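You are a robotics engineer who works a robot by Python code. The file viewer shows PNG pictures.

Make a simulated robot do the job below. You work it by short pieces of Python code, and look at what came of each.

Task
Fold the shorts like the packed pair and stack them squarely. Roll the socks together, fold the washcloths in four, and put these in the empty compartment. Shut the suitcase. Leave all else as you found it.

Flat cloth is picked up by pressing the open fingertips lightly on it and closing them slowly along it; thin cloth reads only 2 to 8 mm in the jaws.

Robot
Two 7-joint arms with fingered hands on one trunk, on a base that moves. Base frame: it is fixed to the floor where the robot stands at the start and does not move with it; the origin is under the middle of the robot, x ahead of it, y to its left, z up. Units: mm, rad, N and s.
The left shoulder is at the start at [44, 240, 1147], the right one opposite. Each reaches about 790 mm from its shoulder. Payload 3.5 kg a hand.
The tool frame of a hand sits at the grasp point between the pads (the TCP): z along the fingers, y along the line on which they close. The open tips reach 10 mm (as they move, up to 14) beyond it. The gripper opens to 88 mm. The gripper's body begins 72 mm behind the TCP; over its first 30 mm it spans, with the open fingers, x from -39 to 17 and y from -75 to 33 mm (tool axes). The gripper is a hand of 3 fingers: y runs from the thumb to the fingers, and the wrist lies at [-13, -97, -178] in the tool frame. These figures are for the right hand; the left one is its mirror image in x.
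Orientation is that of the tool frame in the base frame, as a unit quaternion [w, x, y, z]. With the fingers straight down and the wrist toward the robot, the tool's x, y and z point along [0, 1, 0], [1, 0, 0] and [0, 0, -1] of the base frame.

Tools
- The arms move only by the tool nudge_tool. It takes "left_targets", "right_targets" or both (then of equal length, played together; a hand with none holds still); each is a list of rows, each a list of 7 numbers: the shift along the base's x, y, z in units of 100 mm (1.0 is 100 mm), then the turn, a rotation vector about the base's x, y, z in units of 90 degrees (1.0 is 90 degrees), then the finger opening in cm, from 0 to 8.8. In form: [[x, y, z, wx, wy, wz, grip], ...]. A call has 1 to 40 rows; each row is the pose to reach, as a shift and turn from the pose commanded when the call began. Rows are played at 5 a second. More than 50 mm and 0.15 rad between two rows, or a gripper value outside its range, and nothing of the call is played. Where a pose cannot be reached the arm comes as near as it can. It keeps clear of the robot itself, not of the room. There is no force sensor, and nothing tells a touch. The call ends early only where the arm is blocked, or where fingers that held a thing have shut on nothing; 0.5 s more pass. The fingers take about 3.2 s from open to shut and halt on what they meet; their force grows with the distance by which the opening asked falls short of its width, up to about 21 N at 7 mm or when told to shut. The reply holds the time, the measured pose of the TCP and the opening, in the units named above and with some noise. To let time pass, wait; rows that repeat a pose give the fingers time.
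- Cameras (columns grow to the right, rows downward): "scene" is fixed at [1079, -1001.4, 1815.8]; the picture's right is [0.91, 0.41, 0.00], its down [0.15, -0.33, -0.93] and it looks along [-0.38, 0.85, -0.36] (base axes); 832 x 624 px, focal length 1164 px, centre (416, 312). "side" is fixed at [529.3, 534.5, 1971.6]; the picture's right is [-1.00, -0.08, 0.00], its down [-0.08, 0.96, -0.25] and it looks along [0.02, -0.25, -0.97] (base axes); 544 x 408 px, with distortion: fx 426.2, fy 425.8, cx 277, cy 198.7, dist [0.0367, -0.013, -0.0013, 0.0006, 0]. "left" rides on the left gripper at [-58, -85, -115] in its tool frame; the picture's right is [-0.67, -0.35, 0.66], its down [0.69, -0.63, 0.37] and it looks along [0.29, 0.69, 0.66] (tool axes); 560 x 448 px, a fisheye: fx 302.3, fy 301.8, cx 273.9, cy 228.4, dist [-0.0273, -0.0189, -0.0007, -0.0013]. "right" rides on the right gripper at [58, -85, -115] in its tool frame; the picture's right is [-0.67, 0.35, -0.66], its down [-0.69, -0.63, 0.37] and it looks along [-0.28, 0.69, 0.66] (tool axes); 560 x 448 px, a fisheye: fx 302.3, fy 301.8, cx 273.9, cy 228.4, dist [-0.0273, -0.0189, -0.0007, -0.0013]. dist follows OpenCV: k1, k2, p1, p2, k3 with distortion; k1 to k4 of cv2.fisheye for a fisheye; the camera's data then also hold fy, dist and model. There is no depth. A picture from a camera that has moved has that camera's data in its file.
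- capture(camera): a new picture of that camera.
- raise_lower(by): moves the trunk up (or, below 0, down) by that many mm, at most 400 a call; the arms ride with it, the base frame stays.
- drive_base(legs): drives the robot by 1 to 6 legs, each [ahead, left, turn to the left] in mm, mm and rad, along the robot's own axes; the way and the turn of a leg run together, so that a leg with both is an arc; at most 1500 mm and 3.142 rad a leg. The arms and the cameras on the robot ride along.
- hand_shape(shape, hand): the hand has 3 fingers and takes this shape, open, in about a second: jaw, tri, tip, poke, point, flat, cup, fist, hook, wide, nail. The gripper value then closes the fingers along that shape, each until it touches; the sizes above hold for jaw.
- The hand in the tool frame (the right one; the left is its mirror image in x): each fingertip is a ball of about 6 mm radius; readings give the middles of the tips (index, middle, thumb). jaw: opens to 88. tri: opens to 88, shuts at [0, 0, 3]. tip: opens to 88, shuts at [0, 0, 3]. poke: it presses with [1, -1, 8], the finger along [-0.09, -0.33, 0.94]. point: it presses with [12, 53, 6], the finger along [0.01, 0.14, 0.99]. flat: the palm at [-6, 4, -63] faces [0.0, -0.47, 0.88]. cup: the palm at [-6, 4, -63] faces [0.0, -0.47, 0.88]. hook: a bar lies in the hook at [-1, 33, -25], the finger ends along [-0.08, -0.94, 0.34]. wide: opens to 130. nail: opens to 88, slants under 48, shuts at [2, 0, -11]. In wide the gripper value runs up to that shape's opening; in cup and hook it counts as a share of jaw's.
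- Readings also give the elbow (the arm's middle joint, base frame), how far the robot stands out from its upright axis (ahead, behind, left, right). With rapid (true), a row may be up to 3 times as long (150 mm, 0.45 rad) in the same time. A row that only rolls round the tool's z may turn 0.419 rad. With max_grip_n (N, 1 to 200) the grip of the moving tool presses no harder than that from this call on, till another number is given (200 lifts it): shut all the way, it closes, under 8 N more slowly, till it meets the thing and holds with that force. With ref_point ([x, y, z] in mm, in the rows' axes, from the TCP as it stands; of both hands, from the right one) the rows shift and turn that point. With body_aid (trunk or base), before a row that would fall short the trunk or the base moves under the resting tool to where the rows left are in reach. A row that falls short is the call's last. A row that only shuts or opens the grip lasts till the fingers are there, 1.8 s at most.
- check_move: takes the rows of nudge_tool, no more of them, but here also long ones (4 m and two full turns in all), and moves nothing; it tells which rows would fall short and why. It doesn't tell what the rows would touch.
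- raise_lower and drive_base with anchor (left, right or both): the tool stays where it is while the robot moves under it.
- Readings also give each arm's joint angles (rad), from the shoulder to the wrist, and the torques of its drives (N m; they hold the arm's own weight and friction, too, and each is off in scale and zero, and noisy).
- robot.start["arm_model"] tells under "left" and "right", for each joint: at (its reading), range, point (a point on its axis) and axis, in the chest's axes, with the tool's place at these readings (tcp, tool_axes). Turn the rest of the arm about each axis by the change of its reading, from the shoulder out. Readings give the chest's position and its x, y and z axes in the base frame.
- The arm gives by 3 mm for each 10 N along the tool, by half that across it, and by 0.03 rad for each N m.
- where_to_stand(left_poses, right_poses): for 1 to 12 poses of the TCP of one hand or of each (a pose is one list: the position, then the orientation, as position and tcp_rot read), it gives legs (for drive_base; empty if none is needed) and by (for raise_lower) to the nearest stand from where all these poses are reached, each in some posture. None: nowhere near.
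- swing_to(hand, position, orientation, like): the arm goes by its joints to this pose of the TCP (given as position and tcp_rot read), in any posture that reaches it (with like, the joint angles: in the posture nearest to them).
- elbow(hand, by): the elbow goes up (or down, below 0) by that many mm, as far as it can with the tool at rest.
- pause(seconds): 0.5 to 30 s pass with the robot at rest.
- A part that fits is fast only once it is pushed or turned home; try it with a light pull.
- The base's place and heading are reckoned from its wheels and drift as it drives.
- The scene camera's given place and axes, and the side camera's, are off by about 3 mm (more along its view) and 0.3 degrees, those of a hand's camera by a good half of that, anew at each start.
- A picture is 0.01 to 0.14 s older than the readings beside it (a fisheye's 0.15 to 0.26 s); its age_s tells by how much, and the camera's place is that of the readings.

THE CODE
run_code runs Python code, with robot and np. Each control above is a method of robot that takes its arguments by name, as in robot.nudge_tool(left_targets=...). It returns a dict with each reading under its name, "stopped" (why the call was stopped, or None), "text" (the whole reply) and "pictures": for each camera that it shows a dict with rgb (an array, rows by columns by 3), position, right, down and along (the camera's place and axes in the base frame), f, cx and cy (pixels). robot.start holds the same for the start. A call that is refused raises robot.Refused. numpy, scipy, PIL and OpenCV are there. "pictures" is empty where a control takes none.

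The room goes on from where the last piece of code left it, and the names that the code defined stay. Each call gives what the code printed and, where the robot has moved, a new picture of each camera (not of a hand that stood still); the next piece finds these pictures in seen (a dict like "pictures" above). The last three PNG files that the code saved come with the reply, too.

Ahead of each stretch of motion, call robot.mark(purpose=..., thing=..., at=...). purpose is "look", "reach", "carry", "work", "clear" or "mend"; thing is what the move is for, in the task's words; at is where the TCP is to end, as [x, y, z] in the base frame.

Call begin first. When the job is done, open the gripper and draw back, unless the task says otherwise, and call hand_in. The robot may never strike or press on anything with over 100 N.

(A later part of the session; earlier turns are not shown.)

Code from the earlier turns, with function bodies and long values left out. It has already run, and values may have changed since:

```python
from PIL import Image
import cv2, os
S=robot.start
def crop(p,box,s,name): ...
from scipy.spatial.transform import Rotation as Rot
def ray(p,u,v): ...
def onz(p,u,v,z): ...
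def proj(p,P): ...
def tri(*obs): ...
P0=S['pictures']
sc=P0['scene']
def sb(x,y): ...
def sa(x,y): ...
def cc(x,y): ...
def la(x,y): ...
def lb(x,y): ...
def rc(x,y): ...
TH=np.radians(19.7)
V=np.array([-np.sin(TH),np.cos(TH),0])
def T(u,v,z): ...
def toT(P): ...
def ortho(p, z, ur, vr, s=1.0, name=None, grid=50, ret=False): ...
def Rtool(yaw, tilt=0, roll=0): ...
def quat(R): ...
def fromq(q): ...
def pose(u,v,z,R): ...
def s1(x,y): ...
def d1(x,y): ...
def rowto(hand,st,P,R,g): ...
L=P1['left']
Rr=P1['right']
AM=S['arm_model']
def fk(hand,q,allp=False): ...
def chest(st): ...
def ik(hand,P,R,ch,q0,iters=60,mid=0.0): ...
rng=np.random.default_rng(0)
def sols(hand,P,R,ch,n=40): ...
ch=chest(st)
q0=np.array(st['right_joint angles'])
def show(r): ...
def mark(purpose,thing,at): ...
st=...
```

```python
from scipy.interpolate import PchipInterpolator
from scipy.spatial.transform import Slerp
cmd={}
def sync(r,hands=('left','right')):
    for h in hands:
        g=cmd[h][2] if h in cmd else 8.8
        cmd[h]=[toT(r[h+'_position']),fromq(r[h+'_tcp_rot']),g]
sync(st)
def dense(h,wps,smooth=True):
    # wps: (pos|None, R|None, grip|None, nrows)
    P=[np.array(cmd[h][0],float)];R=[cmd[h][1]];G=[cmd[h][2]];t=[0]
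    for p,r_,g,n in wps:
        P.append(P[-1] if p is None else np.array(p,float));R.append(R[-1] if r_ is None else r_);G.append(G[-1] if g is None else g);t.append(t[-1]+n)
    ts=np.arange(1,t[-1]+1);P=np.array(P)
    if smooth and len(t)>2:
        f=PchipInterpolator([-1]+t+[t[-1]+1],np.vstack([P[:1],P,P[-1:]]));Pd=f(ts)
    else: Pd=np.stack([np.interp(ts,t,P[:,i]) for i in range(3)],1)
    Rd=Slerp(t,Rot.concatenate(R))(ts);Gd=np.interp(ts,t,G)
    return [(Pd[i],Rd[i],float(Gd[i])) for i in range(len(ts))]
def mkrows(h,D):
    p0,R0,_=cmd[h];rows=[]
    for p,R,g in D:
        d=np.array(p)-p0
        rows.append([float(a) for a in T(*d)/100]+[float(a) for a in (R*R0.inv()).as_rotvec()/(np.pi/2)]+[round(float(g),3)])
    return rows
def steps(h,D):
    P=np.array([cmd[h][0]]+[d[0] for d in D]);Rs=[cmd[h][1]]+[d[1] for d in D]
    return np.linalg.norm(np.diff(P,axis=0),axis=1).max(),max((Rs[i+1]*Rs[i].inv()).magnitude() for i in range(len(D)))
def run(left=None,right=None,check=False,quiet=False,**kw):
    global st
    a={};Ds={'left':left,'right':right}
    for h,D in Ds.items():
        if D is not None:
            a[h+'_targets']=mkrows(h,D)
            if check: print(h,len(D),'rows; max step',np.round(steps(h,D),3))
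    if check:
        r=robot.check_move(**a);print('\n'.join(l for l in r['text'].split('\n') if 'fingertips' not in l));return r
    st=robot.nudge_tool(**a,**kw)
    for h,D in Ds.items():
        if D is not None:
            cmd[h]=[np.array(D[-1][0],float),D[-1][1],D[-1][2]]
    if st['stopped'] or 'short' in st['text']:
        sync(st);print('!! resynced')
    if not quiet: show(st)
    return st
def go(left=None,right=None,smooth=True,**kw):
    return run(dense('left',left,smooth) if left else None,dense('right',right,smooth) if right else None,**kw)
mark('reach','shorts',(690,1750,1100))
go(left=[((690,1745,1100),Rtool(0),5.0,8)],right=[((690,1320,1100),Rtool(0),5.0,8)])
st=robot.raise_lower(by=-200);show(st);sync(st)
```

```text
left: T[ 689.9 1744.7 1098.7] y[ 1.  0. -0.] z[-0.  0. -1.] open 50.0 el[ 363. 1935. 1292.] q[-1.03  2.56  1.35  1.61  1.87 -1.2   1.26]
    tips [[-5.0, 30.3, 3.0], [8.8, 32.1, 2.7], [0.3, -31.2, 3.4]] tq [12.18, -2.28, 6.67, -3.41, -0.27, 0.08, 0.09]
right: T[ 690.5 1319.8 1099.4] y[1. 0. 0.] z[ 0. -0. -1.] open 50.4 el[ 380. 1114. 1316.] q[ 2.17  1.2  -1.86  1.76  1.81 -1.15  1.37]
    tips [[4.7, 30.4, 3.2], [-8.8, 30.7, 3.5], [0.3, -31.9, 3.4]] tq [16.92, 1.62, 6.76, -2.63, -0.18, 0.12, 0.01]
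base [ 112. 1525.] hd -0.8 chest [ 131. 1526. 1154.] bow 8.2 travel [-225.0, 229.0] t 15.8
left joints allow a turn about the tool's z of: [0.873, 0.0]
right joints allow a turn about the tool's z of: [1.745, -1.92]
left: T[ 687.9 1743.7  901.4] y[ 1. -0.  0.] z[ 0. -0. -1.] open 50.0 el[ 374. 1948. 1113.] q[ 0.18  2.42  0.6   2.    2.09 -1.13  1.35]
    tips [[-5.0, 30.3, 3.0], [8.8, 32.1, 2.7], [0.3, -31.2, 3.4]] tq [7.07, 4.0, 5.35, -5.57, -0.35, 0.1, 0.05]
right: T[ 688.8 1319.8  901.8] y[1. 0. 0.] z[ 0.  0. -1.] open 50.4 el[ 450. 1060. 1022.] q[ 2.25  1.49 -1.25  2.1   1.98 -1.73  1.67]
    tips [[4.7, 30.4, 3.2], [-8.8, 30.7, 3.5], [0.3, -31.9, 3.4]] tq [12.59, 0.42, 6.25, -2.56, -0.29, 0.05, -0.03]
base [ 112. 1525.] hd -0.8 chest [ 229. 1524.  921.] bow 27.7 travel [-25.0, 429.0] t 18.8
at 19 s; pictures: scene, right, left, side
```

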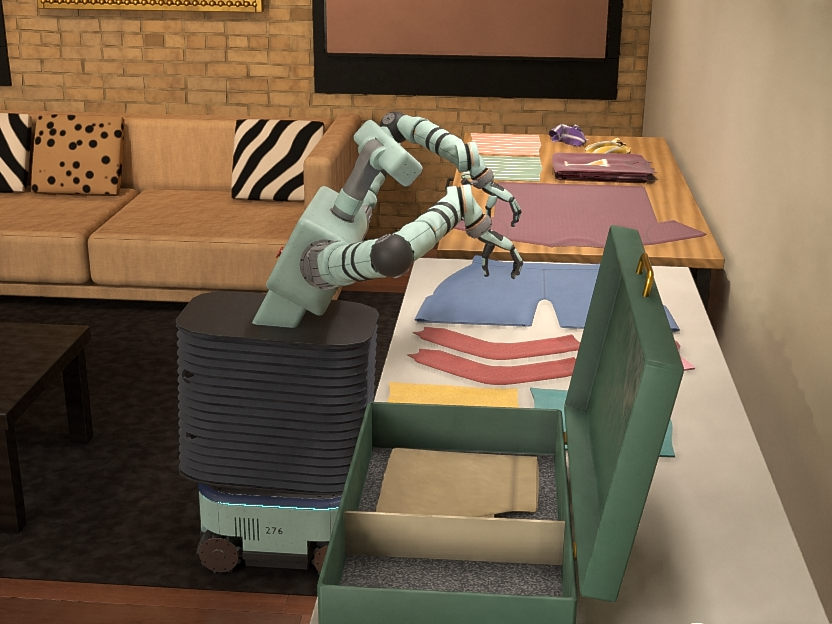

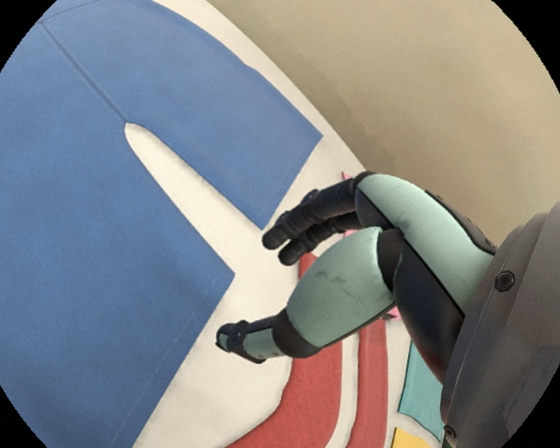

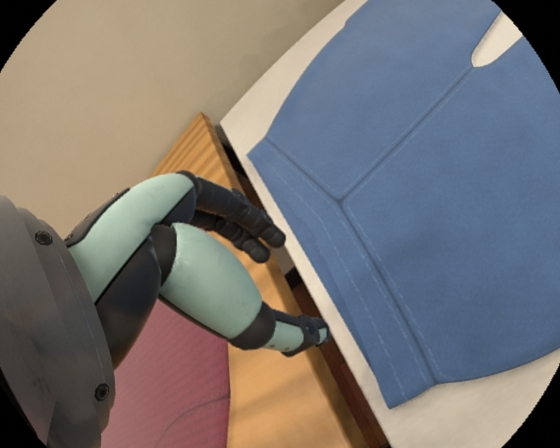

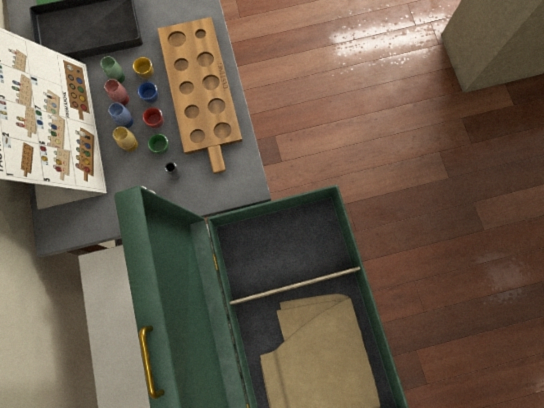

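```python
P2=dict(seen)
def onv(p,u,v,vv):
    o,d=ray(p,u,v); return toT(o+d*(vv-o@V)/(d@V))
print('col',onv(sc,376,335,1440),onv(sc,378,308,1650),onv(sc,177,325,1440),onv(sc,186,302,1650))
print('base',onv(sc,198,495,1340), 'head',onv(sc,422,170,1490))
crop(P2['scene'],(150,100,560,420),3,'a.png')
L2=P2['left'];R2=P2['right']
for n,o in [('crotch',[(L2,472.5,66.5),(R2,126,122.5),(L,451,88),(Rr,209,238)]),('crotch2',[(L2,472.5,66.5),(R2,126,122.5)]),('waist mid',[(L2,340,201.5),(R2,43,20)]),('waist far',[(L2,247,155),(L,332,132),(Rr,175,122)]),('inner near',[(R2,235,273.5),(L,494,55),(Rr,256,297)]),('inner far',[(R2,263.5,230),(L,473,45),(Rr,267,276)]),('hem far',[(R2,323,135),(L,407.5,24.5)])]:
    X,e=tri(*o);print(n,toT(X).round(1),e)
ortho(R2,776,(450,1200),(1150,1850),1.4,'b.png')
ortho(L2,776,(450,1200),(1150,1850),1.4,'c.png')
```

```text
col [ 361.844 1440.     681.062] [ 344.149 1650.     674.325] [-156.89  1440.     692.564] [-190.131 1650.     676.206]
base [-106.451 1340.     249.223] head [ 475.681 1490.    1103.972]
crotch [ 804.9 1478.9  779.5] [1.3, 1.3, 3.9, 2.1]
crotch2 [ 806.  1479.7  779.3] [0.4, 0.4]
waist mid [ 809.2 1708.1  783.3] [2.7, 2.7]
waist far [1008.5 1765.7  781.6] [1.5, 4.1, 3.3]
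inner near [ 773.8 1285.1  769.6] [1.4, 2.2, 1.0]
inner far [ 846.4 1284.6  774.3] [0.8, 0.7, 1.4]
hem far [1112.1 1287.4  787.1] [2.6, 2.6]
at 19 s; pictures: a.png, b.png, c.png
```

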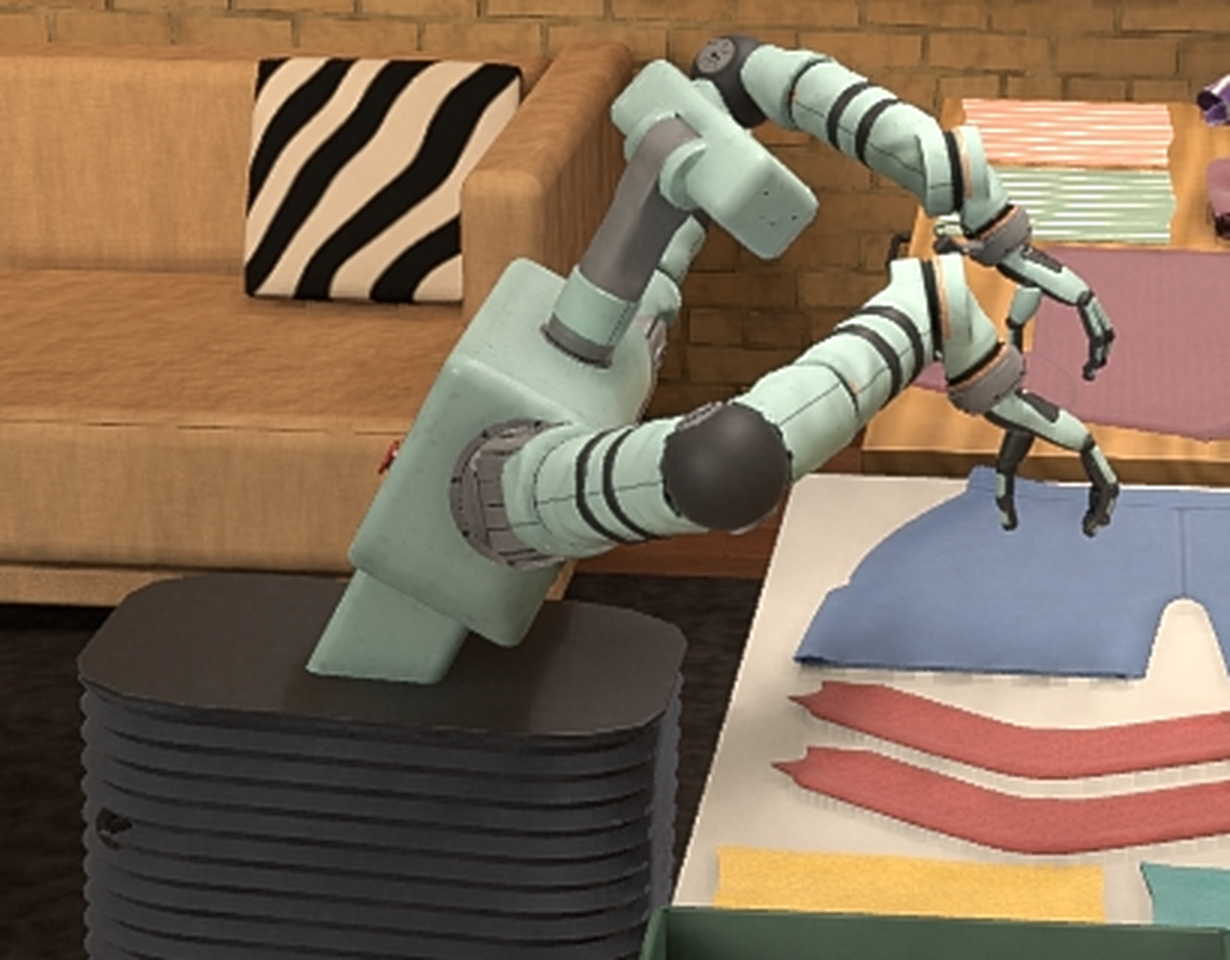

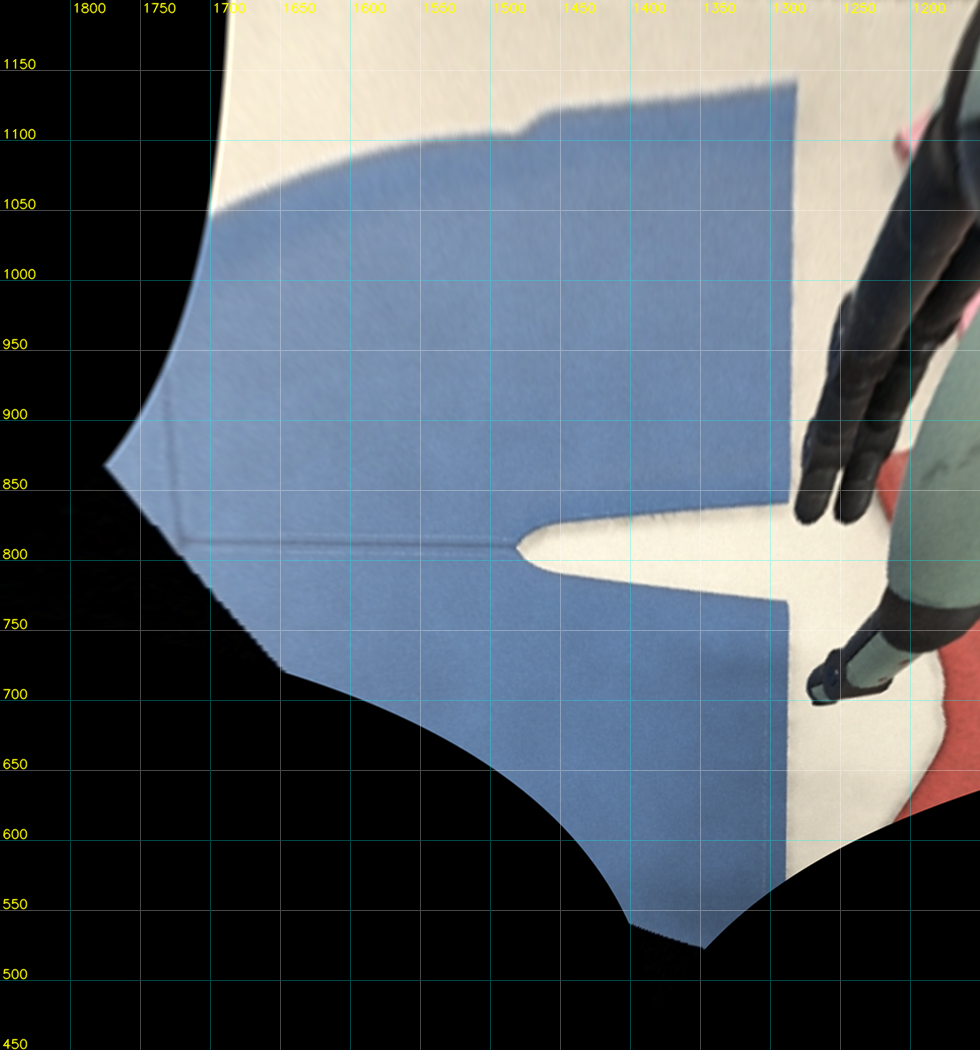

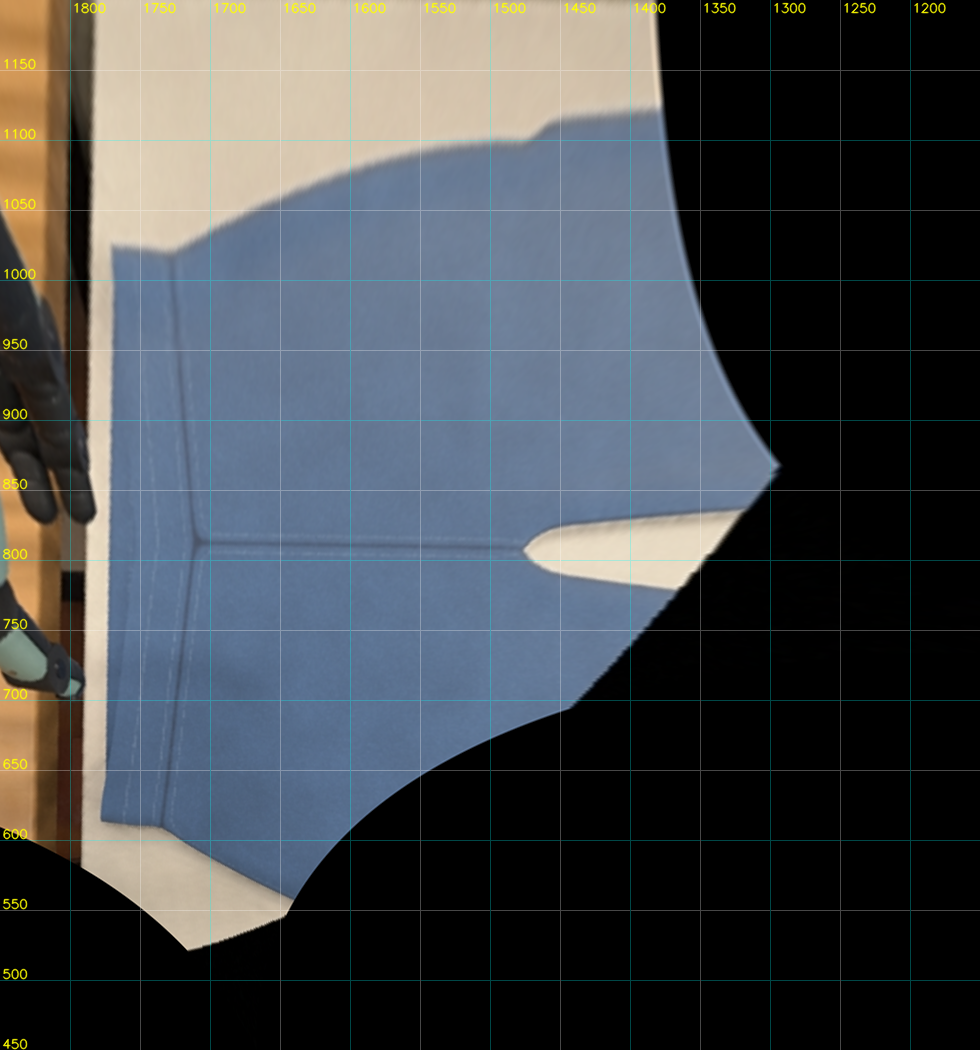

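```python
for uu in (1000,1050,1075,1100,1150,1250,1400):
    r=robot.where_to_stand(left_poses=[pose(uu-105,1745,783,Rtool(0))],right_poses=[pose(uu,1315,783,Rtool(0))])
    print(uu,r['text'].replace('\n',' '))
print(onv(sc,320.7,315,1420))
```

```text
1000 legs: [[150.0, -75.0, 0.0]] by: 0.0
1050 legs: [[225.0, -75.0, 0.0], [0.0, 0.0, 0.262]] by: 100.0
1075 legs: [[225.0, -75.0, 0.0], [0.0, 0.0, 0.262]] by: 100.0
1100 legs: [[225.0, -75.0, 0.0], [0.0, 0.0, 0.262]] by: 100.0
1150 legs: None by: None
1250 legs: None by: None
1400 legs: None by: None
[ 223.603 1420.     739.727]
at 19 s; pictures: scene, side
```

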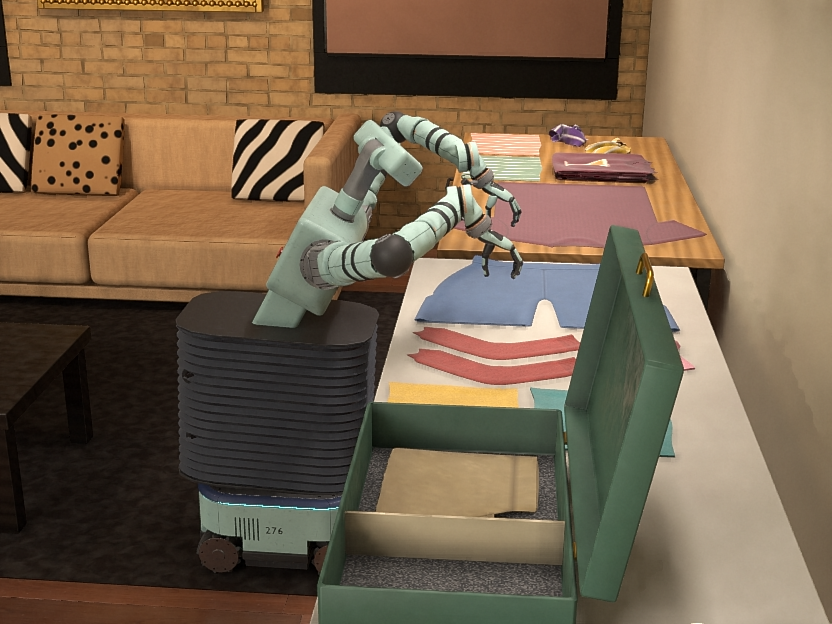

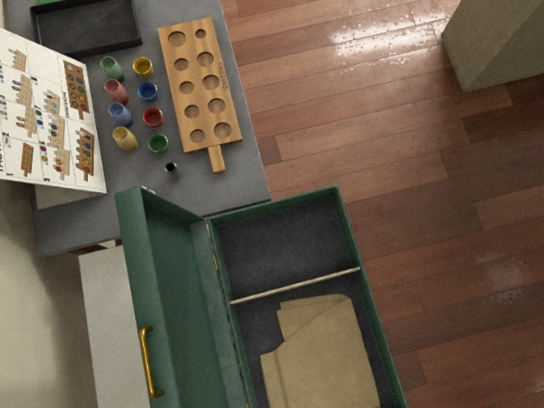

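```python
def base(r=None):
    b=(r or st)['robot x, y, heading'];t=toT([b[0],b[1],0]);return np.array([t[0],t[1],b[2]-TH])
def legto(b0,u,v,hd):
    # twist leg from b0 (table frame) to (u,v,heading deg)
    th=np.radians(hd)-b0[2];d=np.array([u,v])-b0[:2]
    c,s=np.cos(b0[2]),np.sin(b0[2]);d=np.array([c*d[0]+s*d[1],-s*d[0]+c*d[1]])
    if abs(th)>1e-4:
        M=np.array([[np.sin(th),-(1-np.cos(th))],[1-np.cos(th),np.sin(th)]])/th;d=np.linalg.solve(M,d)
    return [float(d[0]),float(d[1]),float(th)]
def drive(u,v,hd,**kw):
    global st
    leg=legto(base(),u,v,hd);print('leg',np.round(leg,3))
    st=robot.drive_base(legs=[leg],**kw);show(st);sync(st)
mark('reach','shorts',(870,1320,900))
drive(250,1470,9)
```

```text
leg [133.39  -64.604   0.171]
STOPPED: stopped in leg 1: the robot was blocked; the commanded pose is now the measured one
left: T[ 777.6 1777.8  897.6] y[0.99 0.15 0.  ] z[ 0. -0. -1.] open 50.0 el[ 424. 1940. 1110.] q[ 0.25  2.39  0.59  2.05  2.1  -1.18  1.38]
    tips [[-5.0, 30.3, 3.0], [8.8, 32.1, 2.7], [0.3, -31.2, 3.4]] tq [6.23, 4.12, 5.2, -5.33, -0.31, 0.08, 0.09]
right: T[ 842.1 1357.4  895.3] y[ 0.99  0.15 -0.  ] z[-0.  0. -1.] open 50.6 el[ 635. 1060. 1025.] q[ 2.27  1.52 -1.24  2.16  2.   -1.75  1.7 ]
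    tips [[4.7, 30.4, 3.2], [-8.8, 30.7, 3.5], [0.3, -31.9, 3.4]] tq [11.67, 0.7, 6.32, -2.63, -0.28, 0.04, -0.05]
base [ 243. 1477.] hd 7.7 chest [ 371. 1494.  916.] bow 28.8 travel [-25.0, 429.0] t 21.6
stopped in leg 1: the robot was blocked; the commanded pose is now the measured one
at 22 s; pictures: scene, right, left, side
```

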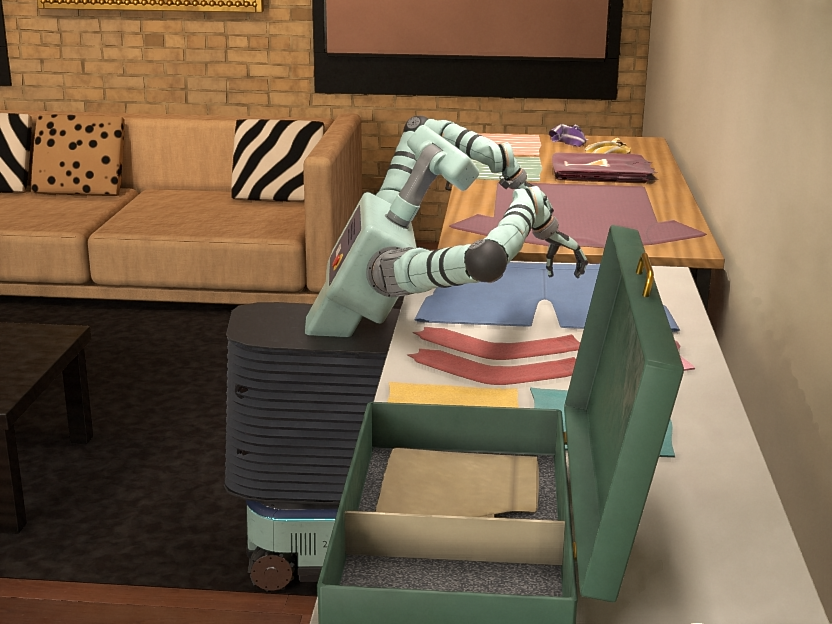

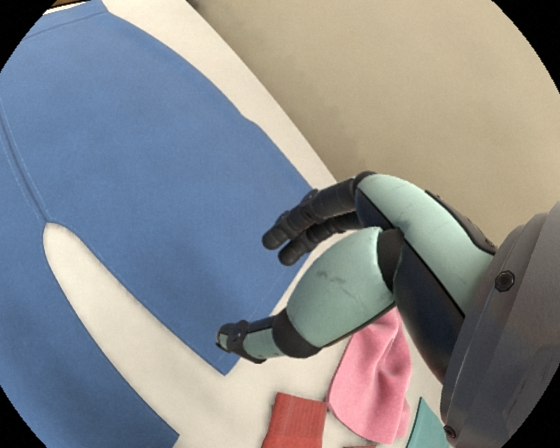

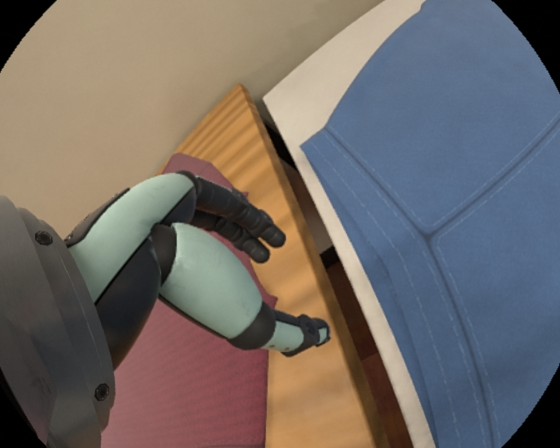

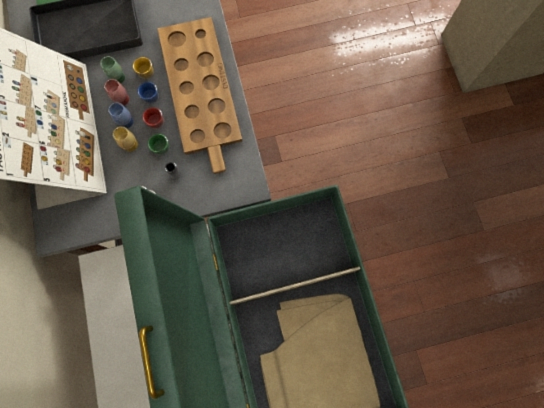

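```python
P3=dict(seen)
d=np.abs(P3['scene']['rgb'].astype(int)-P0['scene']['rgb'].astype(int)).sum(2)
Image.fromarray(np.clip(d*3,0,255).astype(np.uint8)).save('a.png')
ortho(P3['right'],779,(750,1200),(1150,1850),1.8,'b.png')
ortho(P3['left'],779,(750,1200),(1150,1850),1.8,'c.png')
go(left=[((980,1745,840),Rtool(0),5.0,6),((980,1745,782),None,None,3)],right=[((1090,1315,840),Rtool(0),5.0,6),((1090,1315,782),None,None,3)],check=True)
```

```text
left 9 rows; max step [50.802  0.025]
right 9 rows; max step [61.64   0.026]
left hand would fall short: row 4, 5, 6, 7, 8, 9 (row 4: joint 2 at its end (1 is at the shoulder); short by 37.0 mm and 0.017 rad; another posture of the arm reaches the last pose; with body_aid the robot looks for a place from which the rows are in reach)
at 22 s; pictures: scene, side, a.png, b.png, c.png
```

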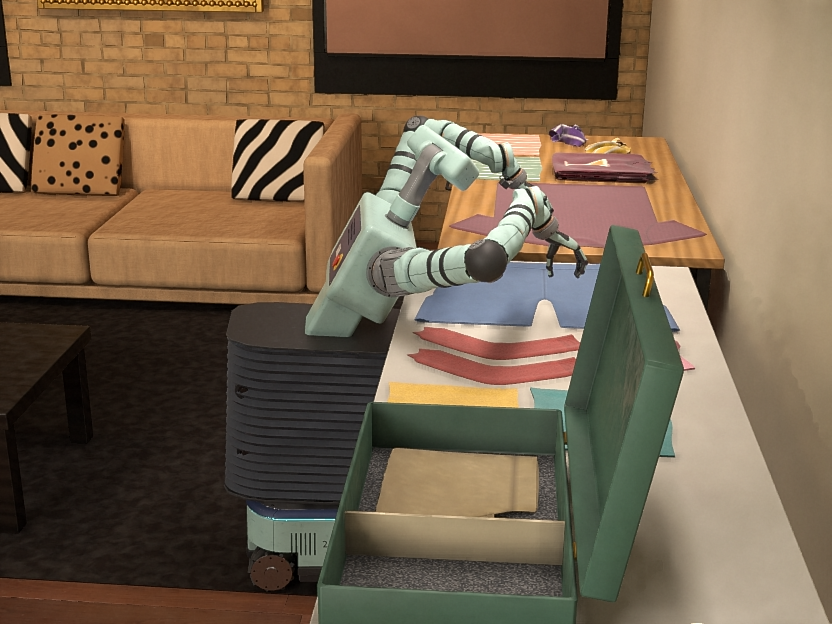

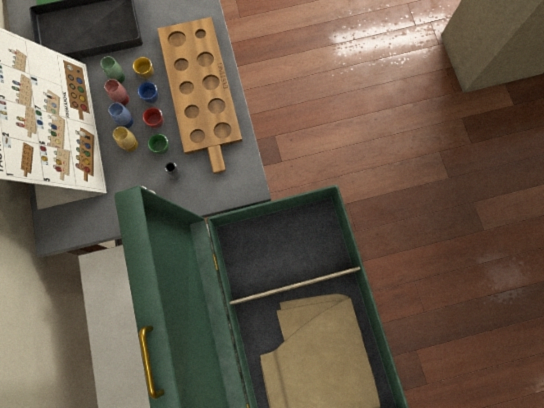

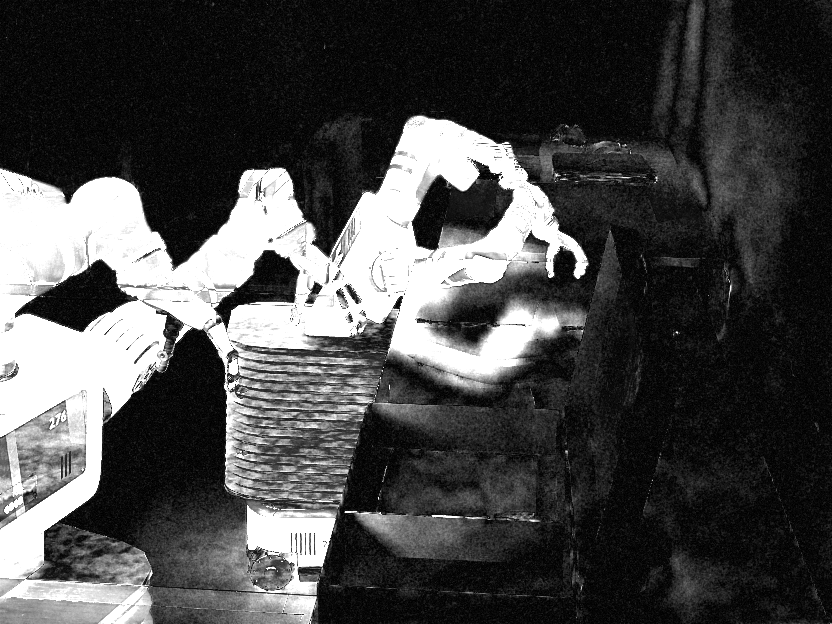

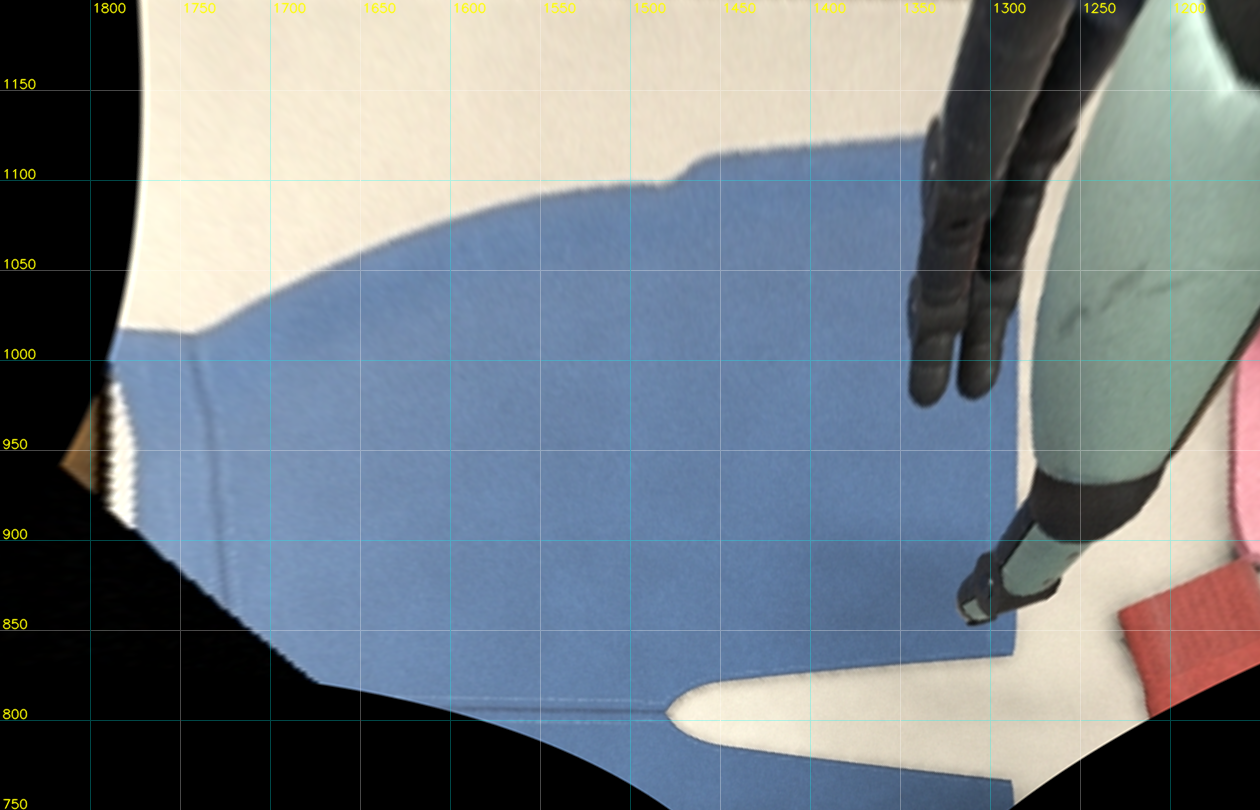

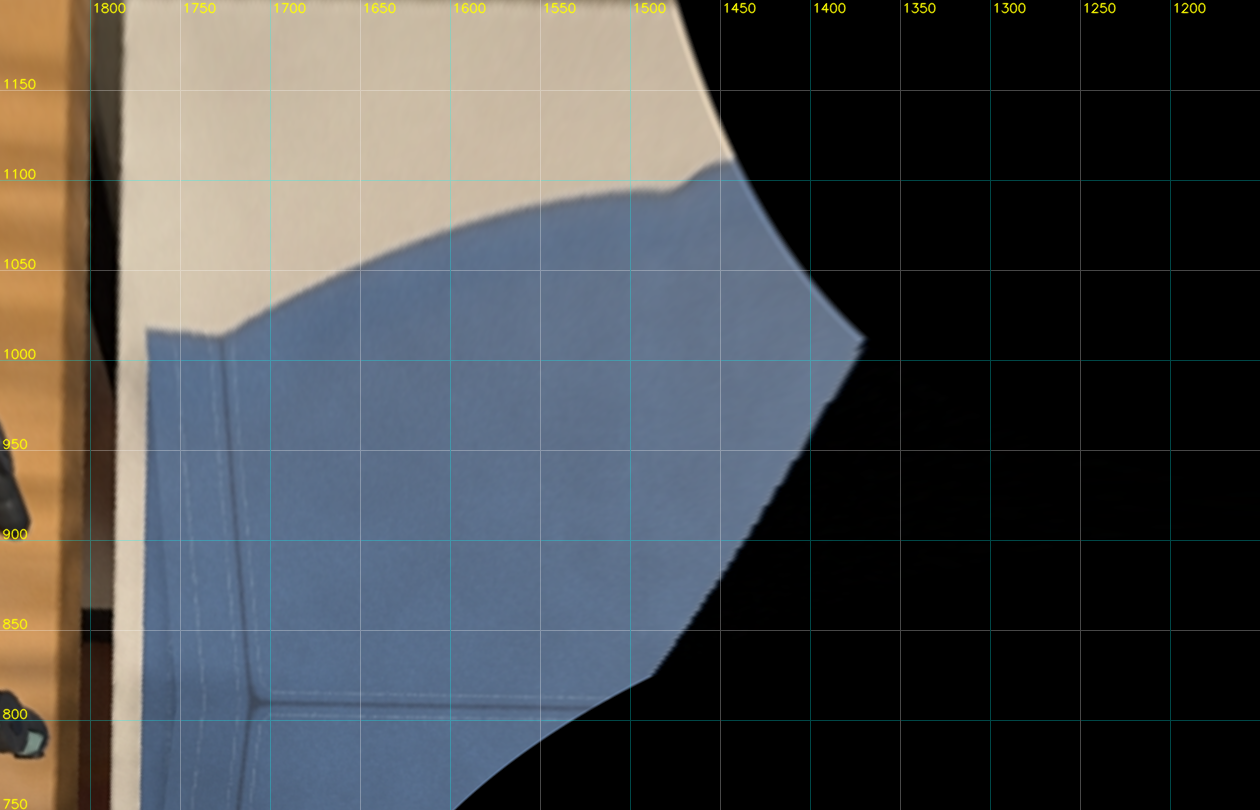

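```python
def swing_opts(h,tgt,R,n=40,top=8):
    ch=chest(st);q0=np.array(st[h+'_joint angles'])
    for m,q,el in sols(h,T(*tgt),R,ch,n)[:top]:
        path=np.array([ch[1]@fk(h,q0+(q-q0)*s)[0]+ch[0] for s in np.linspace(0,1,21)])
        d=path[-1]-path[0];d/=np.linalg.norm(d);e=path-path[0];dev=np.linalg.norm(e-np.outer(e@d,d),axis=1).max()
        print(tgt,round(m,2),q.round(2).tolist(),el.round(),dev.round(),toT(path).min(0).round(),toT(path).max(0).round())
swing_opts('left',(950,1745,870),Rtool(0),60,14)
```

```text
(950, 1745, 870) 1.02 [1.95, 1.07, -0.94, 1.48, 1.73, -1.72, 1.22] [ 637. 1918.  948.] 175.0 [ 776. 1745.  855.] [ 950. 1945.  939.]
(950, 1745, 870) 0.54 [2.43, 1.16, -1.72, 1.49, 1.9, -1.23, 1.12] [ 610. 1910. 1044.] 155.0 [ 776. 1745.  839.] [ 950. 1925.  928.]
(950, 1745, 870) 0.29 [1.65, 0.38, 0.13, 1.47, 2.33, 2.57, 2.21] [ 684. 1781.  816.] 435.0 [ 736. 1745.  868.] [ 954. 2163. 1267.]
(950, 1745, 870) 0.29 [1.73, 0.1, 0.47, 1.47, 1.87, 2.58, 1.88] [ 688. 1704.  819.] 440.0 [ 660. 1745.  861.] [ 950. 2195. 1293.]
(950, 1745, 870) 0.28 [1.72, 0.12, 0.45, 1.47, 1.89, 2.59, 1.89] [ 688. 1709.  818.] 440.0 [ 665. 1745.  862.] [ 950. 2193. 1292.]
(950, 1745, 870) 0.27 [1.71, 0.14, 0.42, 1.47, 1.92, 2.6, 1.91] [ 688. 1715.  817.] 440.0 [ 671. 1745.  862.] [ 950. 2191. 1290.]
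(950, 1745, 870) 0.27 [1.71, 0.14, 0.41, 1.47, 1.93, 2.6, 1.91] [ 688. 1716.  816.] 440.0 [ 672. 1745.  862.] [ 950. 2191. 1290.]
(950, 1745, 870) 0.25 [1.7, 0.18, 0.37, 1.47, 0.98, -2.61, 0.95] [ 688. 1727.  815.] 264.0 [ 776. 1745.  853.] [ 950. 2034.  992.]
(950, 1745, 870) 0.2 [2.01, -0.2, 1.05, 1.49, -0.02, -2.19, 0.16] [ 677. 1611.  875.] 382.0 [ 761. 1745.  863.] [ 957. 2145. 1112.]
(950, 1745, 870) 0.2 [2.02, -0.21, 1.06, 1.49, -0.04, -2.17, 0.14] [ 676. 1609.  877.] 386.0 [ 758. 1745.  863.] [ 957. 2149. 1116.]
(950, 1745, 870) 0.18 [2.05, -0.22, 1.11, 1.49, -0.09, -2.14, 0.1] [ 675. 1604.  883.] 393.0 [ 753. 1745.  863.] [ 957. 2156. 1125.]
(950, 1745, 870) 0.17 [2.79, -0.11, 2.33, 1.48, 1.24, 1.19, 1.9] [ 625. 1583. 1066.] 470.0 [ 226. 1725.  780.] [ 950. 2297. 1383.]
(950, 1745, 870) 0.17 [2.14, 1.15, -1.26, 1.49, -2.22, 1.51, -2.83] [ 624. 1922.  990.] 283.0 [ 776. 1713.  869.] [ 950. 1938. 1117.]
(950, 1745, 870) 0.15 [2.11, 1.14, -1.21, 1.49, -2.26, 1.54, -2.85] [ 626. 1922.  983.] 284.0 [ 776. 1715.  869.] [ 950. 1935. 1121.]
at 22 s; pictures: none, as the robot has not moved
```

```python
mark('reach','shorts',(978,1742,805))
st=robot.swing_to(hand='left',position=[float(a) for a in T(950,1745,870)],orientation=quat(Rtool(0)),like=[2.2,1.14,-1.35,1.49,1.84,-1.46,1.18]);sync(st)
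go(left=[((972,1742,850),Rtool(0),5.0,5),((975,1742,808),None,None,4)],right=[((1060,1318,860),Rtool(0),5.0,6),((1085,1312,808),None,None,3)],check=True)
go(left=[((972,1742,850),Rtool(0),5.0,6),((975,1742,808),None,None,3)],right=[((1055,1318,860),Rtool(0),5.0,6),((1085,1312,808),None,None,3)])
```

```text
left 9 rows; max step [14.103  0.   ]
right 9 rows; max step [51.947  0.026]
every row is in reach
Traceback (most recent call last):
  File "code19", line 5, in <module>
    go(left=[((972,1742,850),Rtool(0),5.0,6),((975,1742,808),None,None,3)],right=[((1055,1318,860),Rtool(0),5.0,6),((1085,1312,808),None,None,3)])
    ~~^^^^^^^^^^^^^^^^^^^^^^^^^^^^^^^^^^^^^^^^^^^^^^^^^^^^^^^^^^^^^^^^^^^^^^^^^^^^^^^^^^^^^^^^^^^^^^^^^^^^^^^^^^^^^^^^^^^^^^^^^^^^^^^^^^^^^^^^^^^^
  File "code13", line 48, in go
    return run(dense('left',left,smooth) if left else None,dense('right',right,smooth) if right else None,**kw)
  File "code13", line 39, in run
    st=robot.nudge_tool(**a,**kw)
Refused: row 4 steps farther than a row can; nothing moved
at 25 s; pictures: scene, left, side
```

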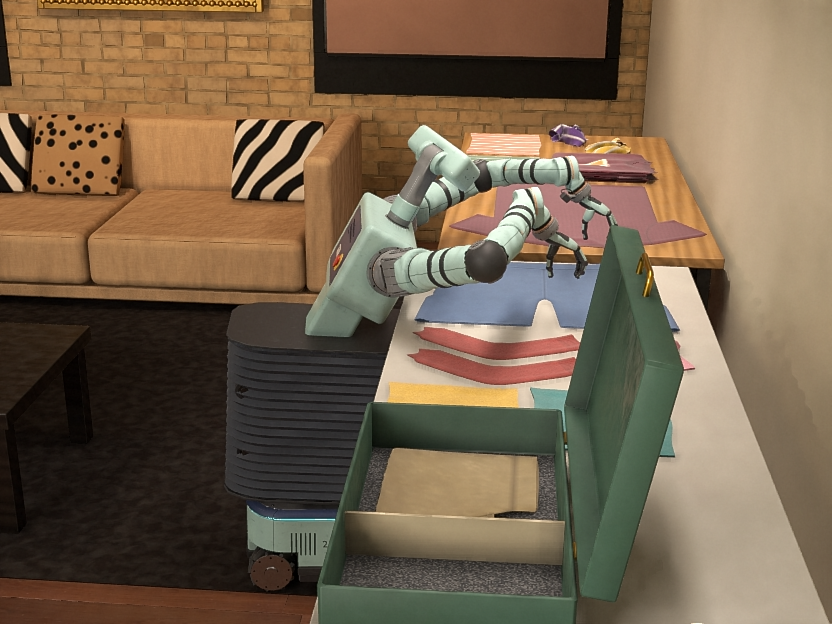

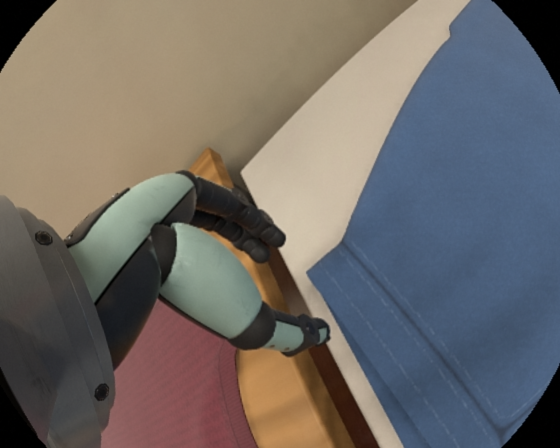

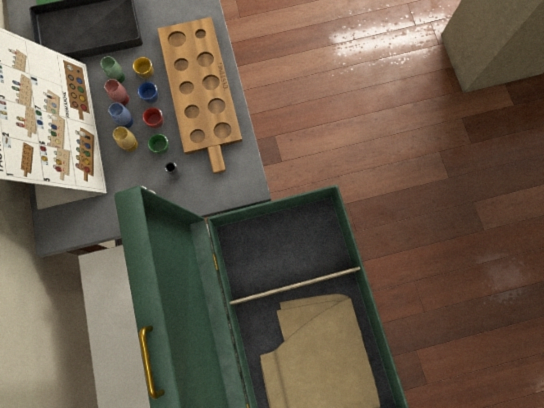

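```python
P4=dict(seen)
print(toT(tri((P4['left'],306.5,272),(P3['left'],300,146))[0]),toT(tri((P4['left'],240.5,172),(P3['left'],262.5,98))[0]))
go(left=[((970,1742,850),Rtool(0),5.0,7),((973,1742,808),None,None,3)],right=[((1055,1318,860),Rtool(0),5.0,7),((1083,1312,808),None,None,3)])
```

```text
[1007.568 1766.549  784.7  ] [1216.58  1782.208  771.6  ]
left: T[ 972.7 1742.5  807.7] y[ 1. -0.  0.] z[ 0.  0. -1.] open 50.0 el[ 619. 1915.  965.] q[ 2.03  1.08 -1.26  1.45  1.66 -1.39  1.17]
    tips [[-5.0, 30.3, 3.0], [8.8, 32.1, 2.7], [0.3, -31.2, 3.4]] tq [15.03, 3.58, 7.32, -1.14, -0.24, 0.12, 0.04]
right: T[1082.1 1312.   808.7] y[ 1. -0. -0.] z[-0. -0. -1.] open 50.6 el[ 720. 1150.  960.] q[ 2.    1.09 -1.25  1.14  1.65 -1.39  1.1 ]
    tips [[4.7, 30.4, 3.2], [-8.8, 30.7, 3.5], [0.3, -31.9, 3.4]] tq [21.23, 4.41, 6.62, -0.86, -0.19, 0.18, 0.02]
base [ 243. 1477.] hd 7.7 chest [ 372. 1494.  916.] bow 28.8 travel [-25.0, 429.0] t 27.8
left joints allow a turn about the tool's z of: [1.222, -1.571]
right joints allow a turn about the tool's z of: [0.873, -0.873]
at 28 s; pictures: scene, right, left, side
```

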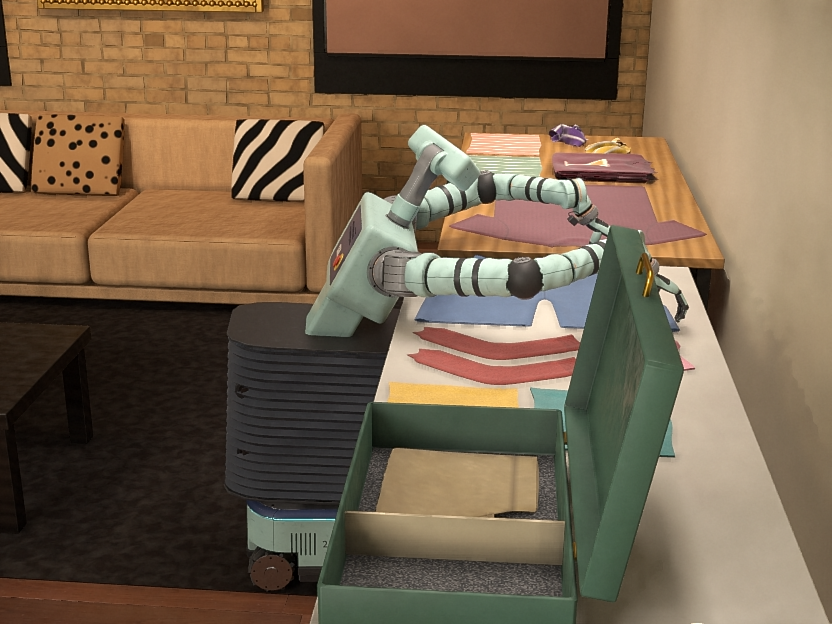

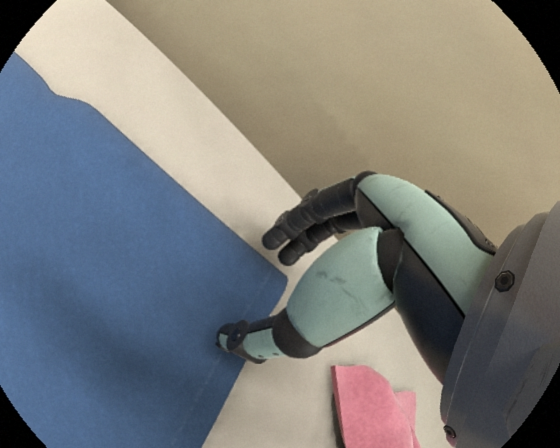

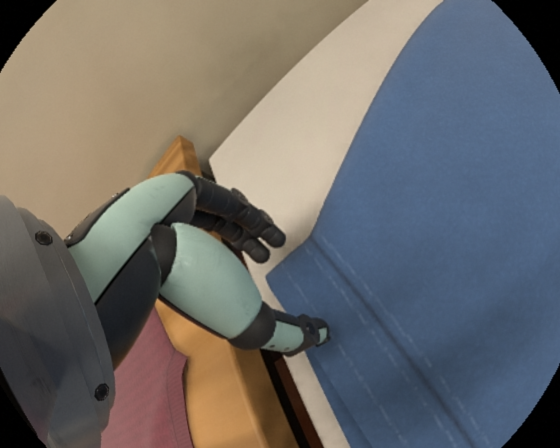

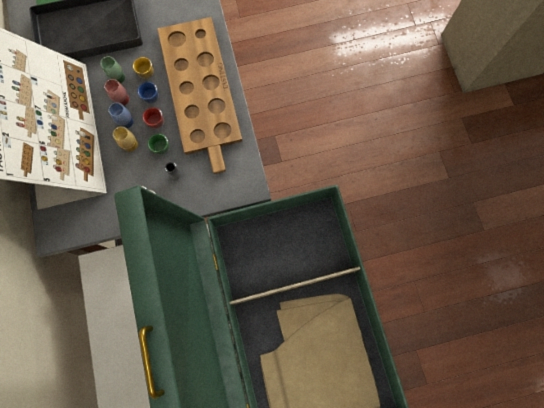

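```python
P5=dict(seen)
def corner(p,u,v,w=4):
    g=cv2.cvtColor(p['rgb'],cv2.COLOR_RGB2GRAY).astype(np.float32)
    c=cv2.cornerSubPix(g,np.array([[[u,v]]],np.float32),(w,w),(-1,-1),(3,40,.01))[0,0]
    return (p,float(c[0]),float(c[1]))
def tt(n,*o):
    X,e=tri(*o);print(n,toT(X).round(1),e,[(round(a[1],1),round(a[2],1)) for a in o]);return toT(X)
tt('waist far',corner(P5['left'],266,276),corner(P4['left'],306.5,272),corner(P3['left'],300,146))
tt('table corner',corner(P5['left'],208,159),corner(P4['left'],240.5,172),corner(P3['left'],262.5,98))
tt('hem far',corner(P5['right'],288,278),corner(P2['right'],323,135))
tt('notch',(P5['right'],55,94),(P3['right'],250,121),(P4['left'],450,36))
tt('waist seam',(P5['left'],312,236),(P4['left'],343,239),(P3['left'],326,126))
for k in ('left','right'):
    p=P5[k];R=fromq(st[k+'_tcp_rot']).as_matrix()
    print([proj(p,np.array(st[k+'_position'])+R@np.array(t)).round() for t in st[k+'_fingertips']])
crop(P5['left'],(200,190,360,360),6,'a.png');crop(P5['right'],(190,190,350,370),6,'b.png')
```

```text
waist far [1006.8 1766.8  786.2] [1.5, 0.9, 0.6] [(264.6, 276.1), (305.4, 271.5), (298.7, 145.6)]
table corner [1222.8 1784.3  768.5] [1.0, 0.1, 1.0] [(208.3, 159.7), (239.9, 172.0), (261.8, 98.1)]
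hem far [1116.4 1285.4  787.6] [0.1, 0.1] [(287.7, 277.8), (323.0, 135.2)]
notch [1092.1 1472.5  783.3] [4.1, 6.7, 3.9] [(55, 94), (250, 121), (450, 36)]
waist seam [1007.  1724.9  782. ] [1.6, 1.5, 0.6] [(312, 236), (343, 239), (326, 126)]
[array([276., 239.]), array([259., 252.]), array([316., 333.])]
[array([271., 241.]), array([286., 256.]), array([229., 335.])]
at 28 s; pictures: a.png, b.png
```

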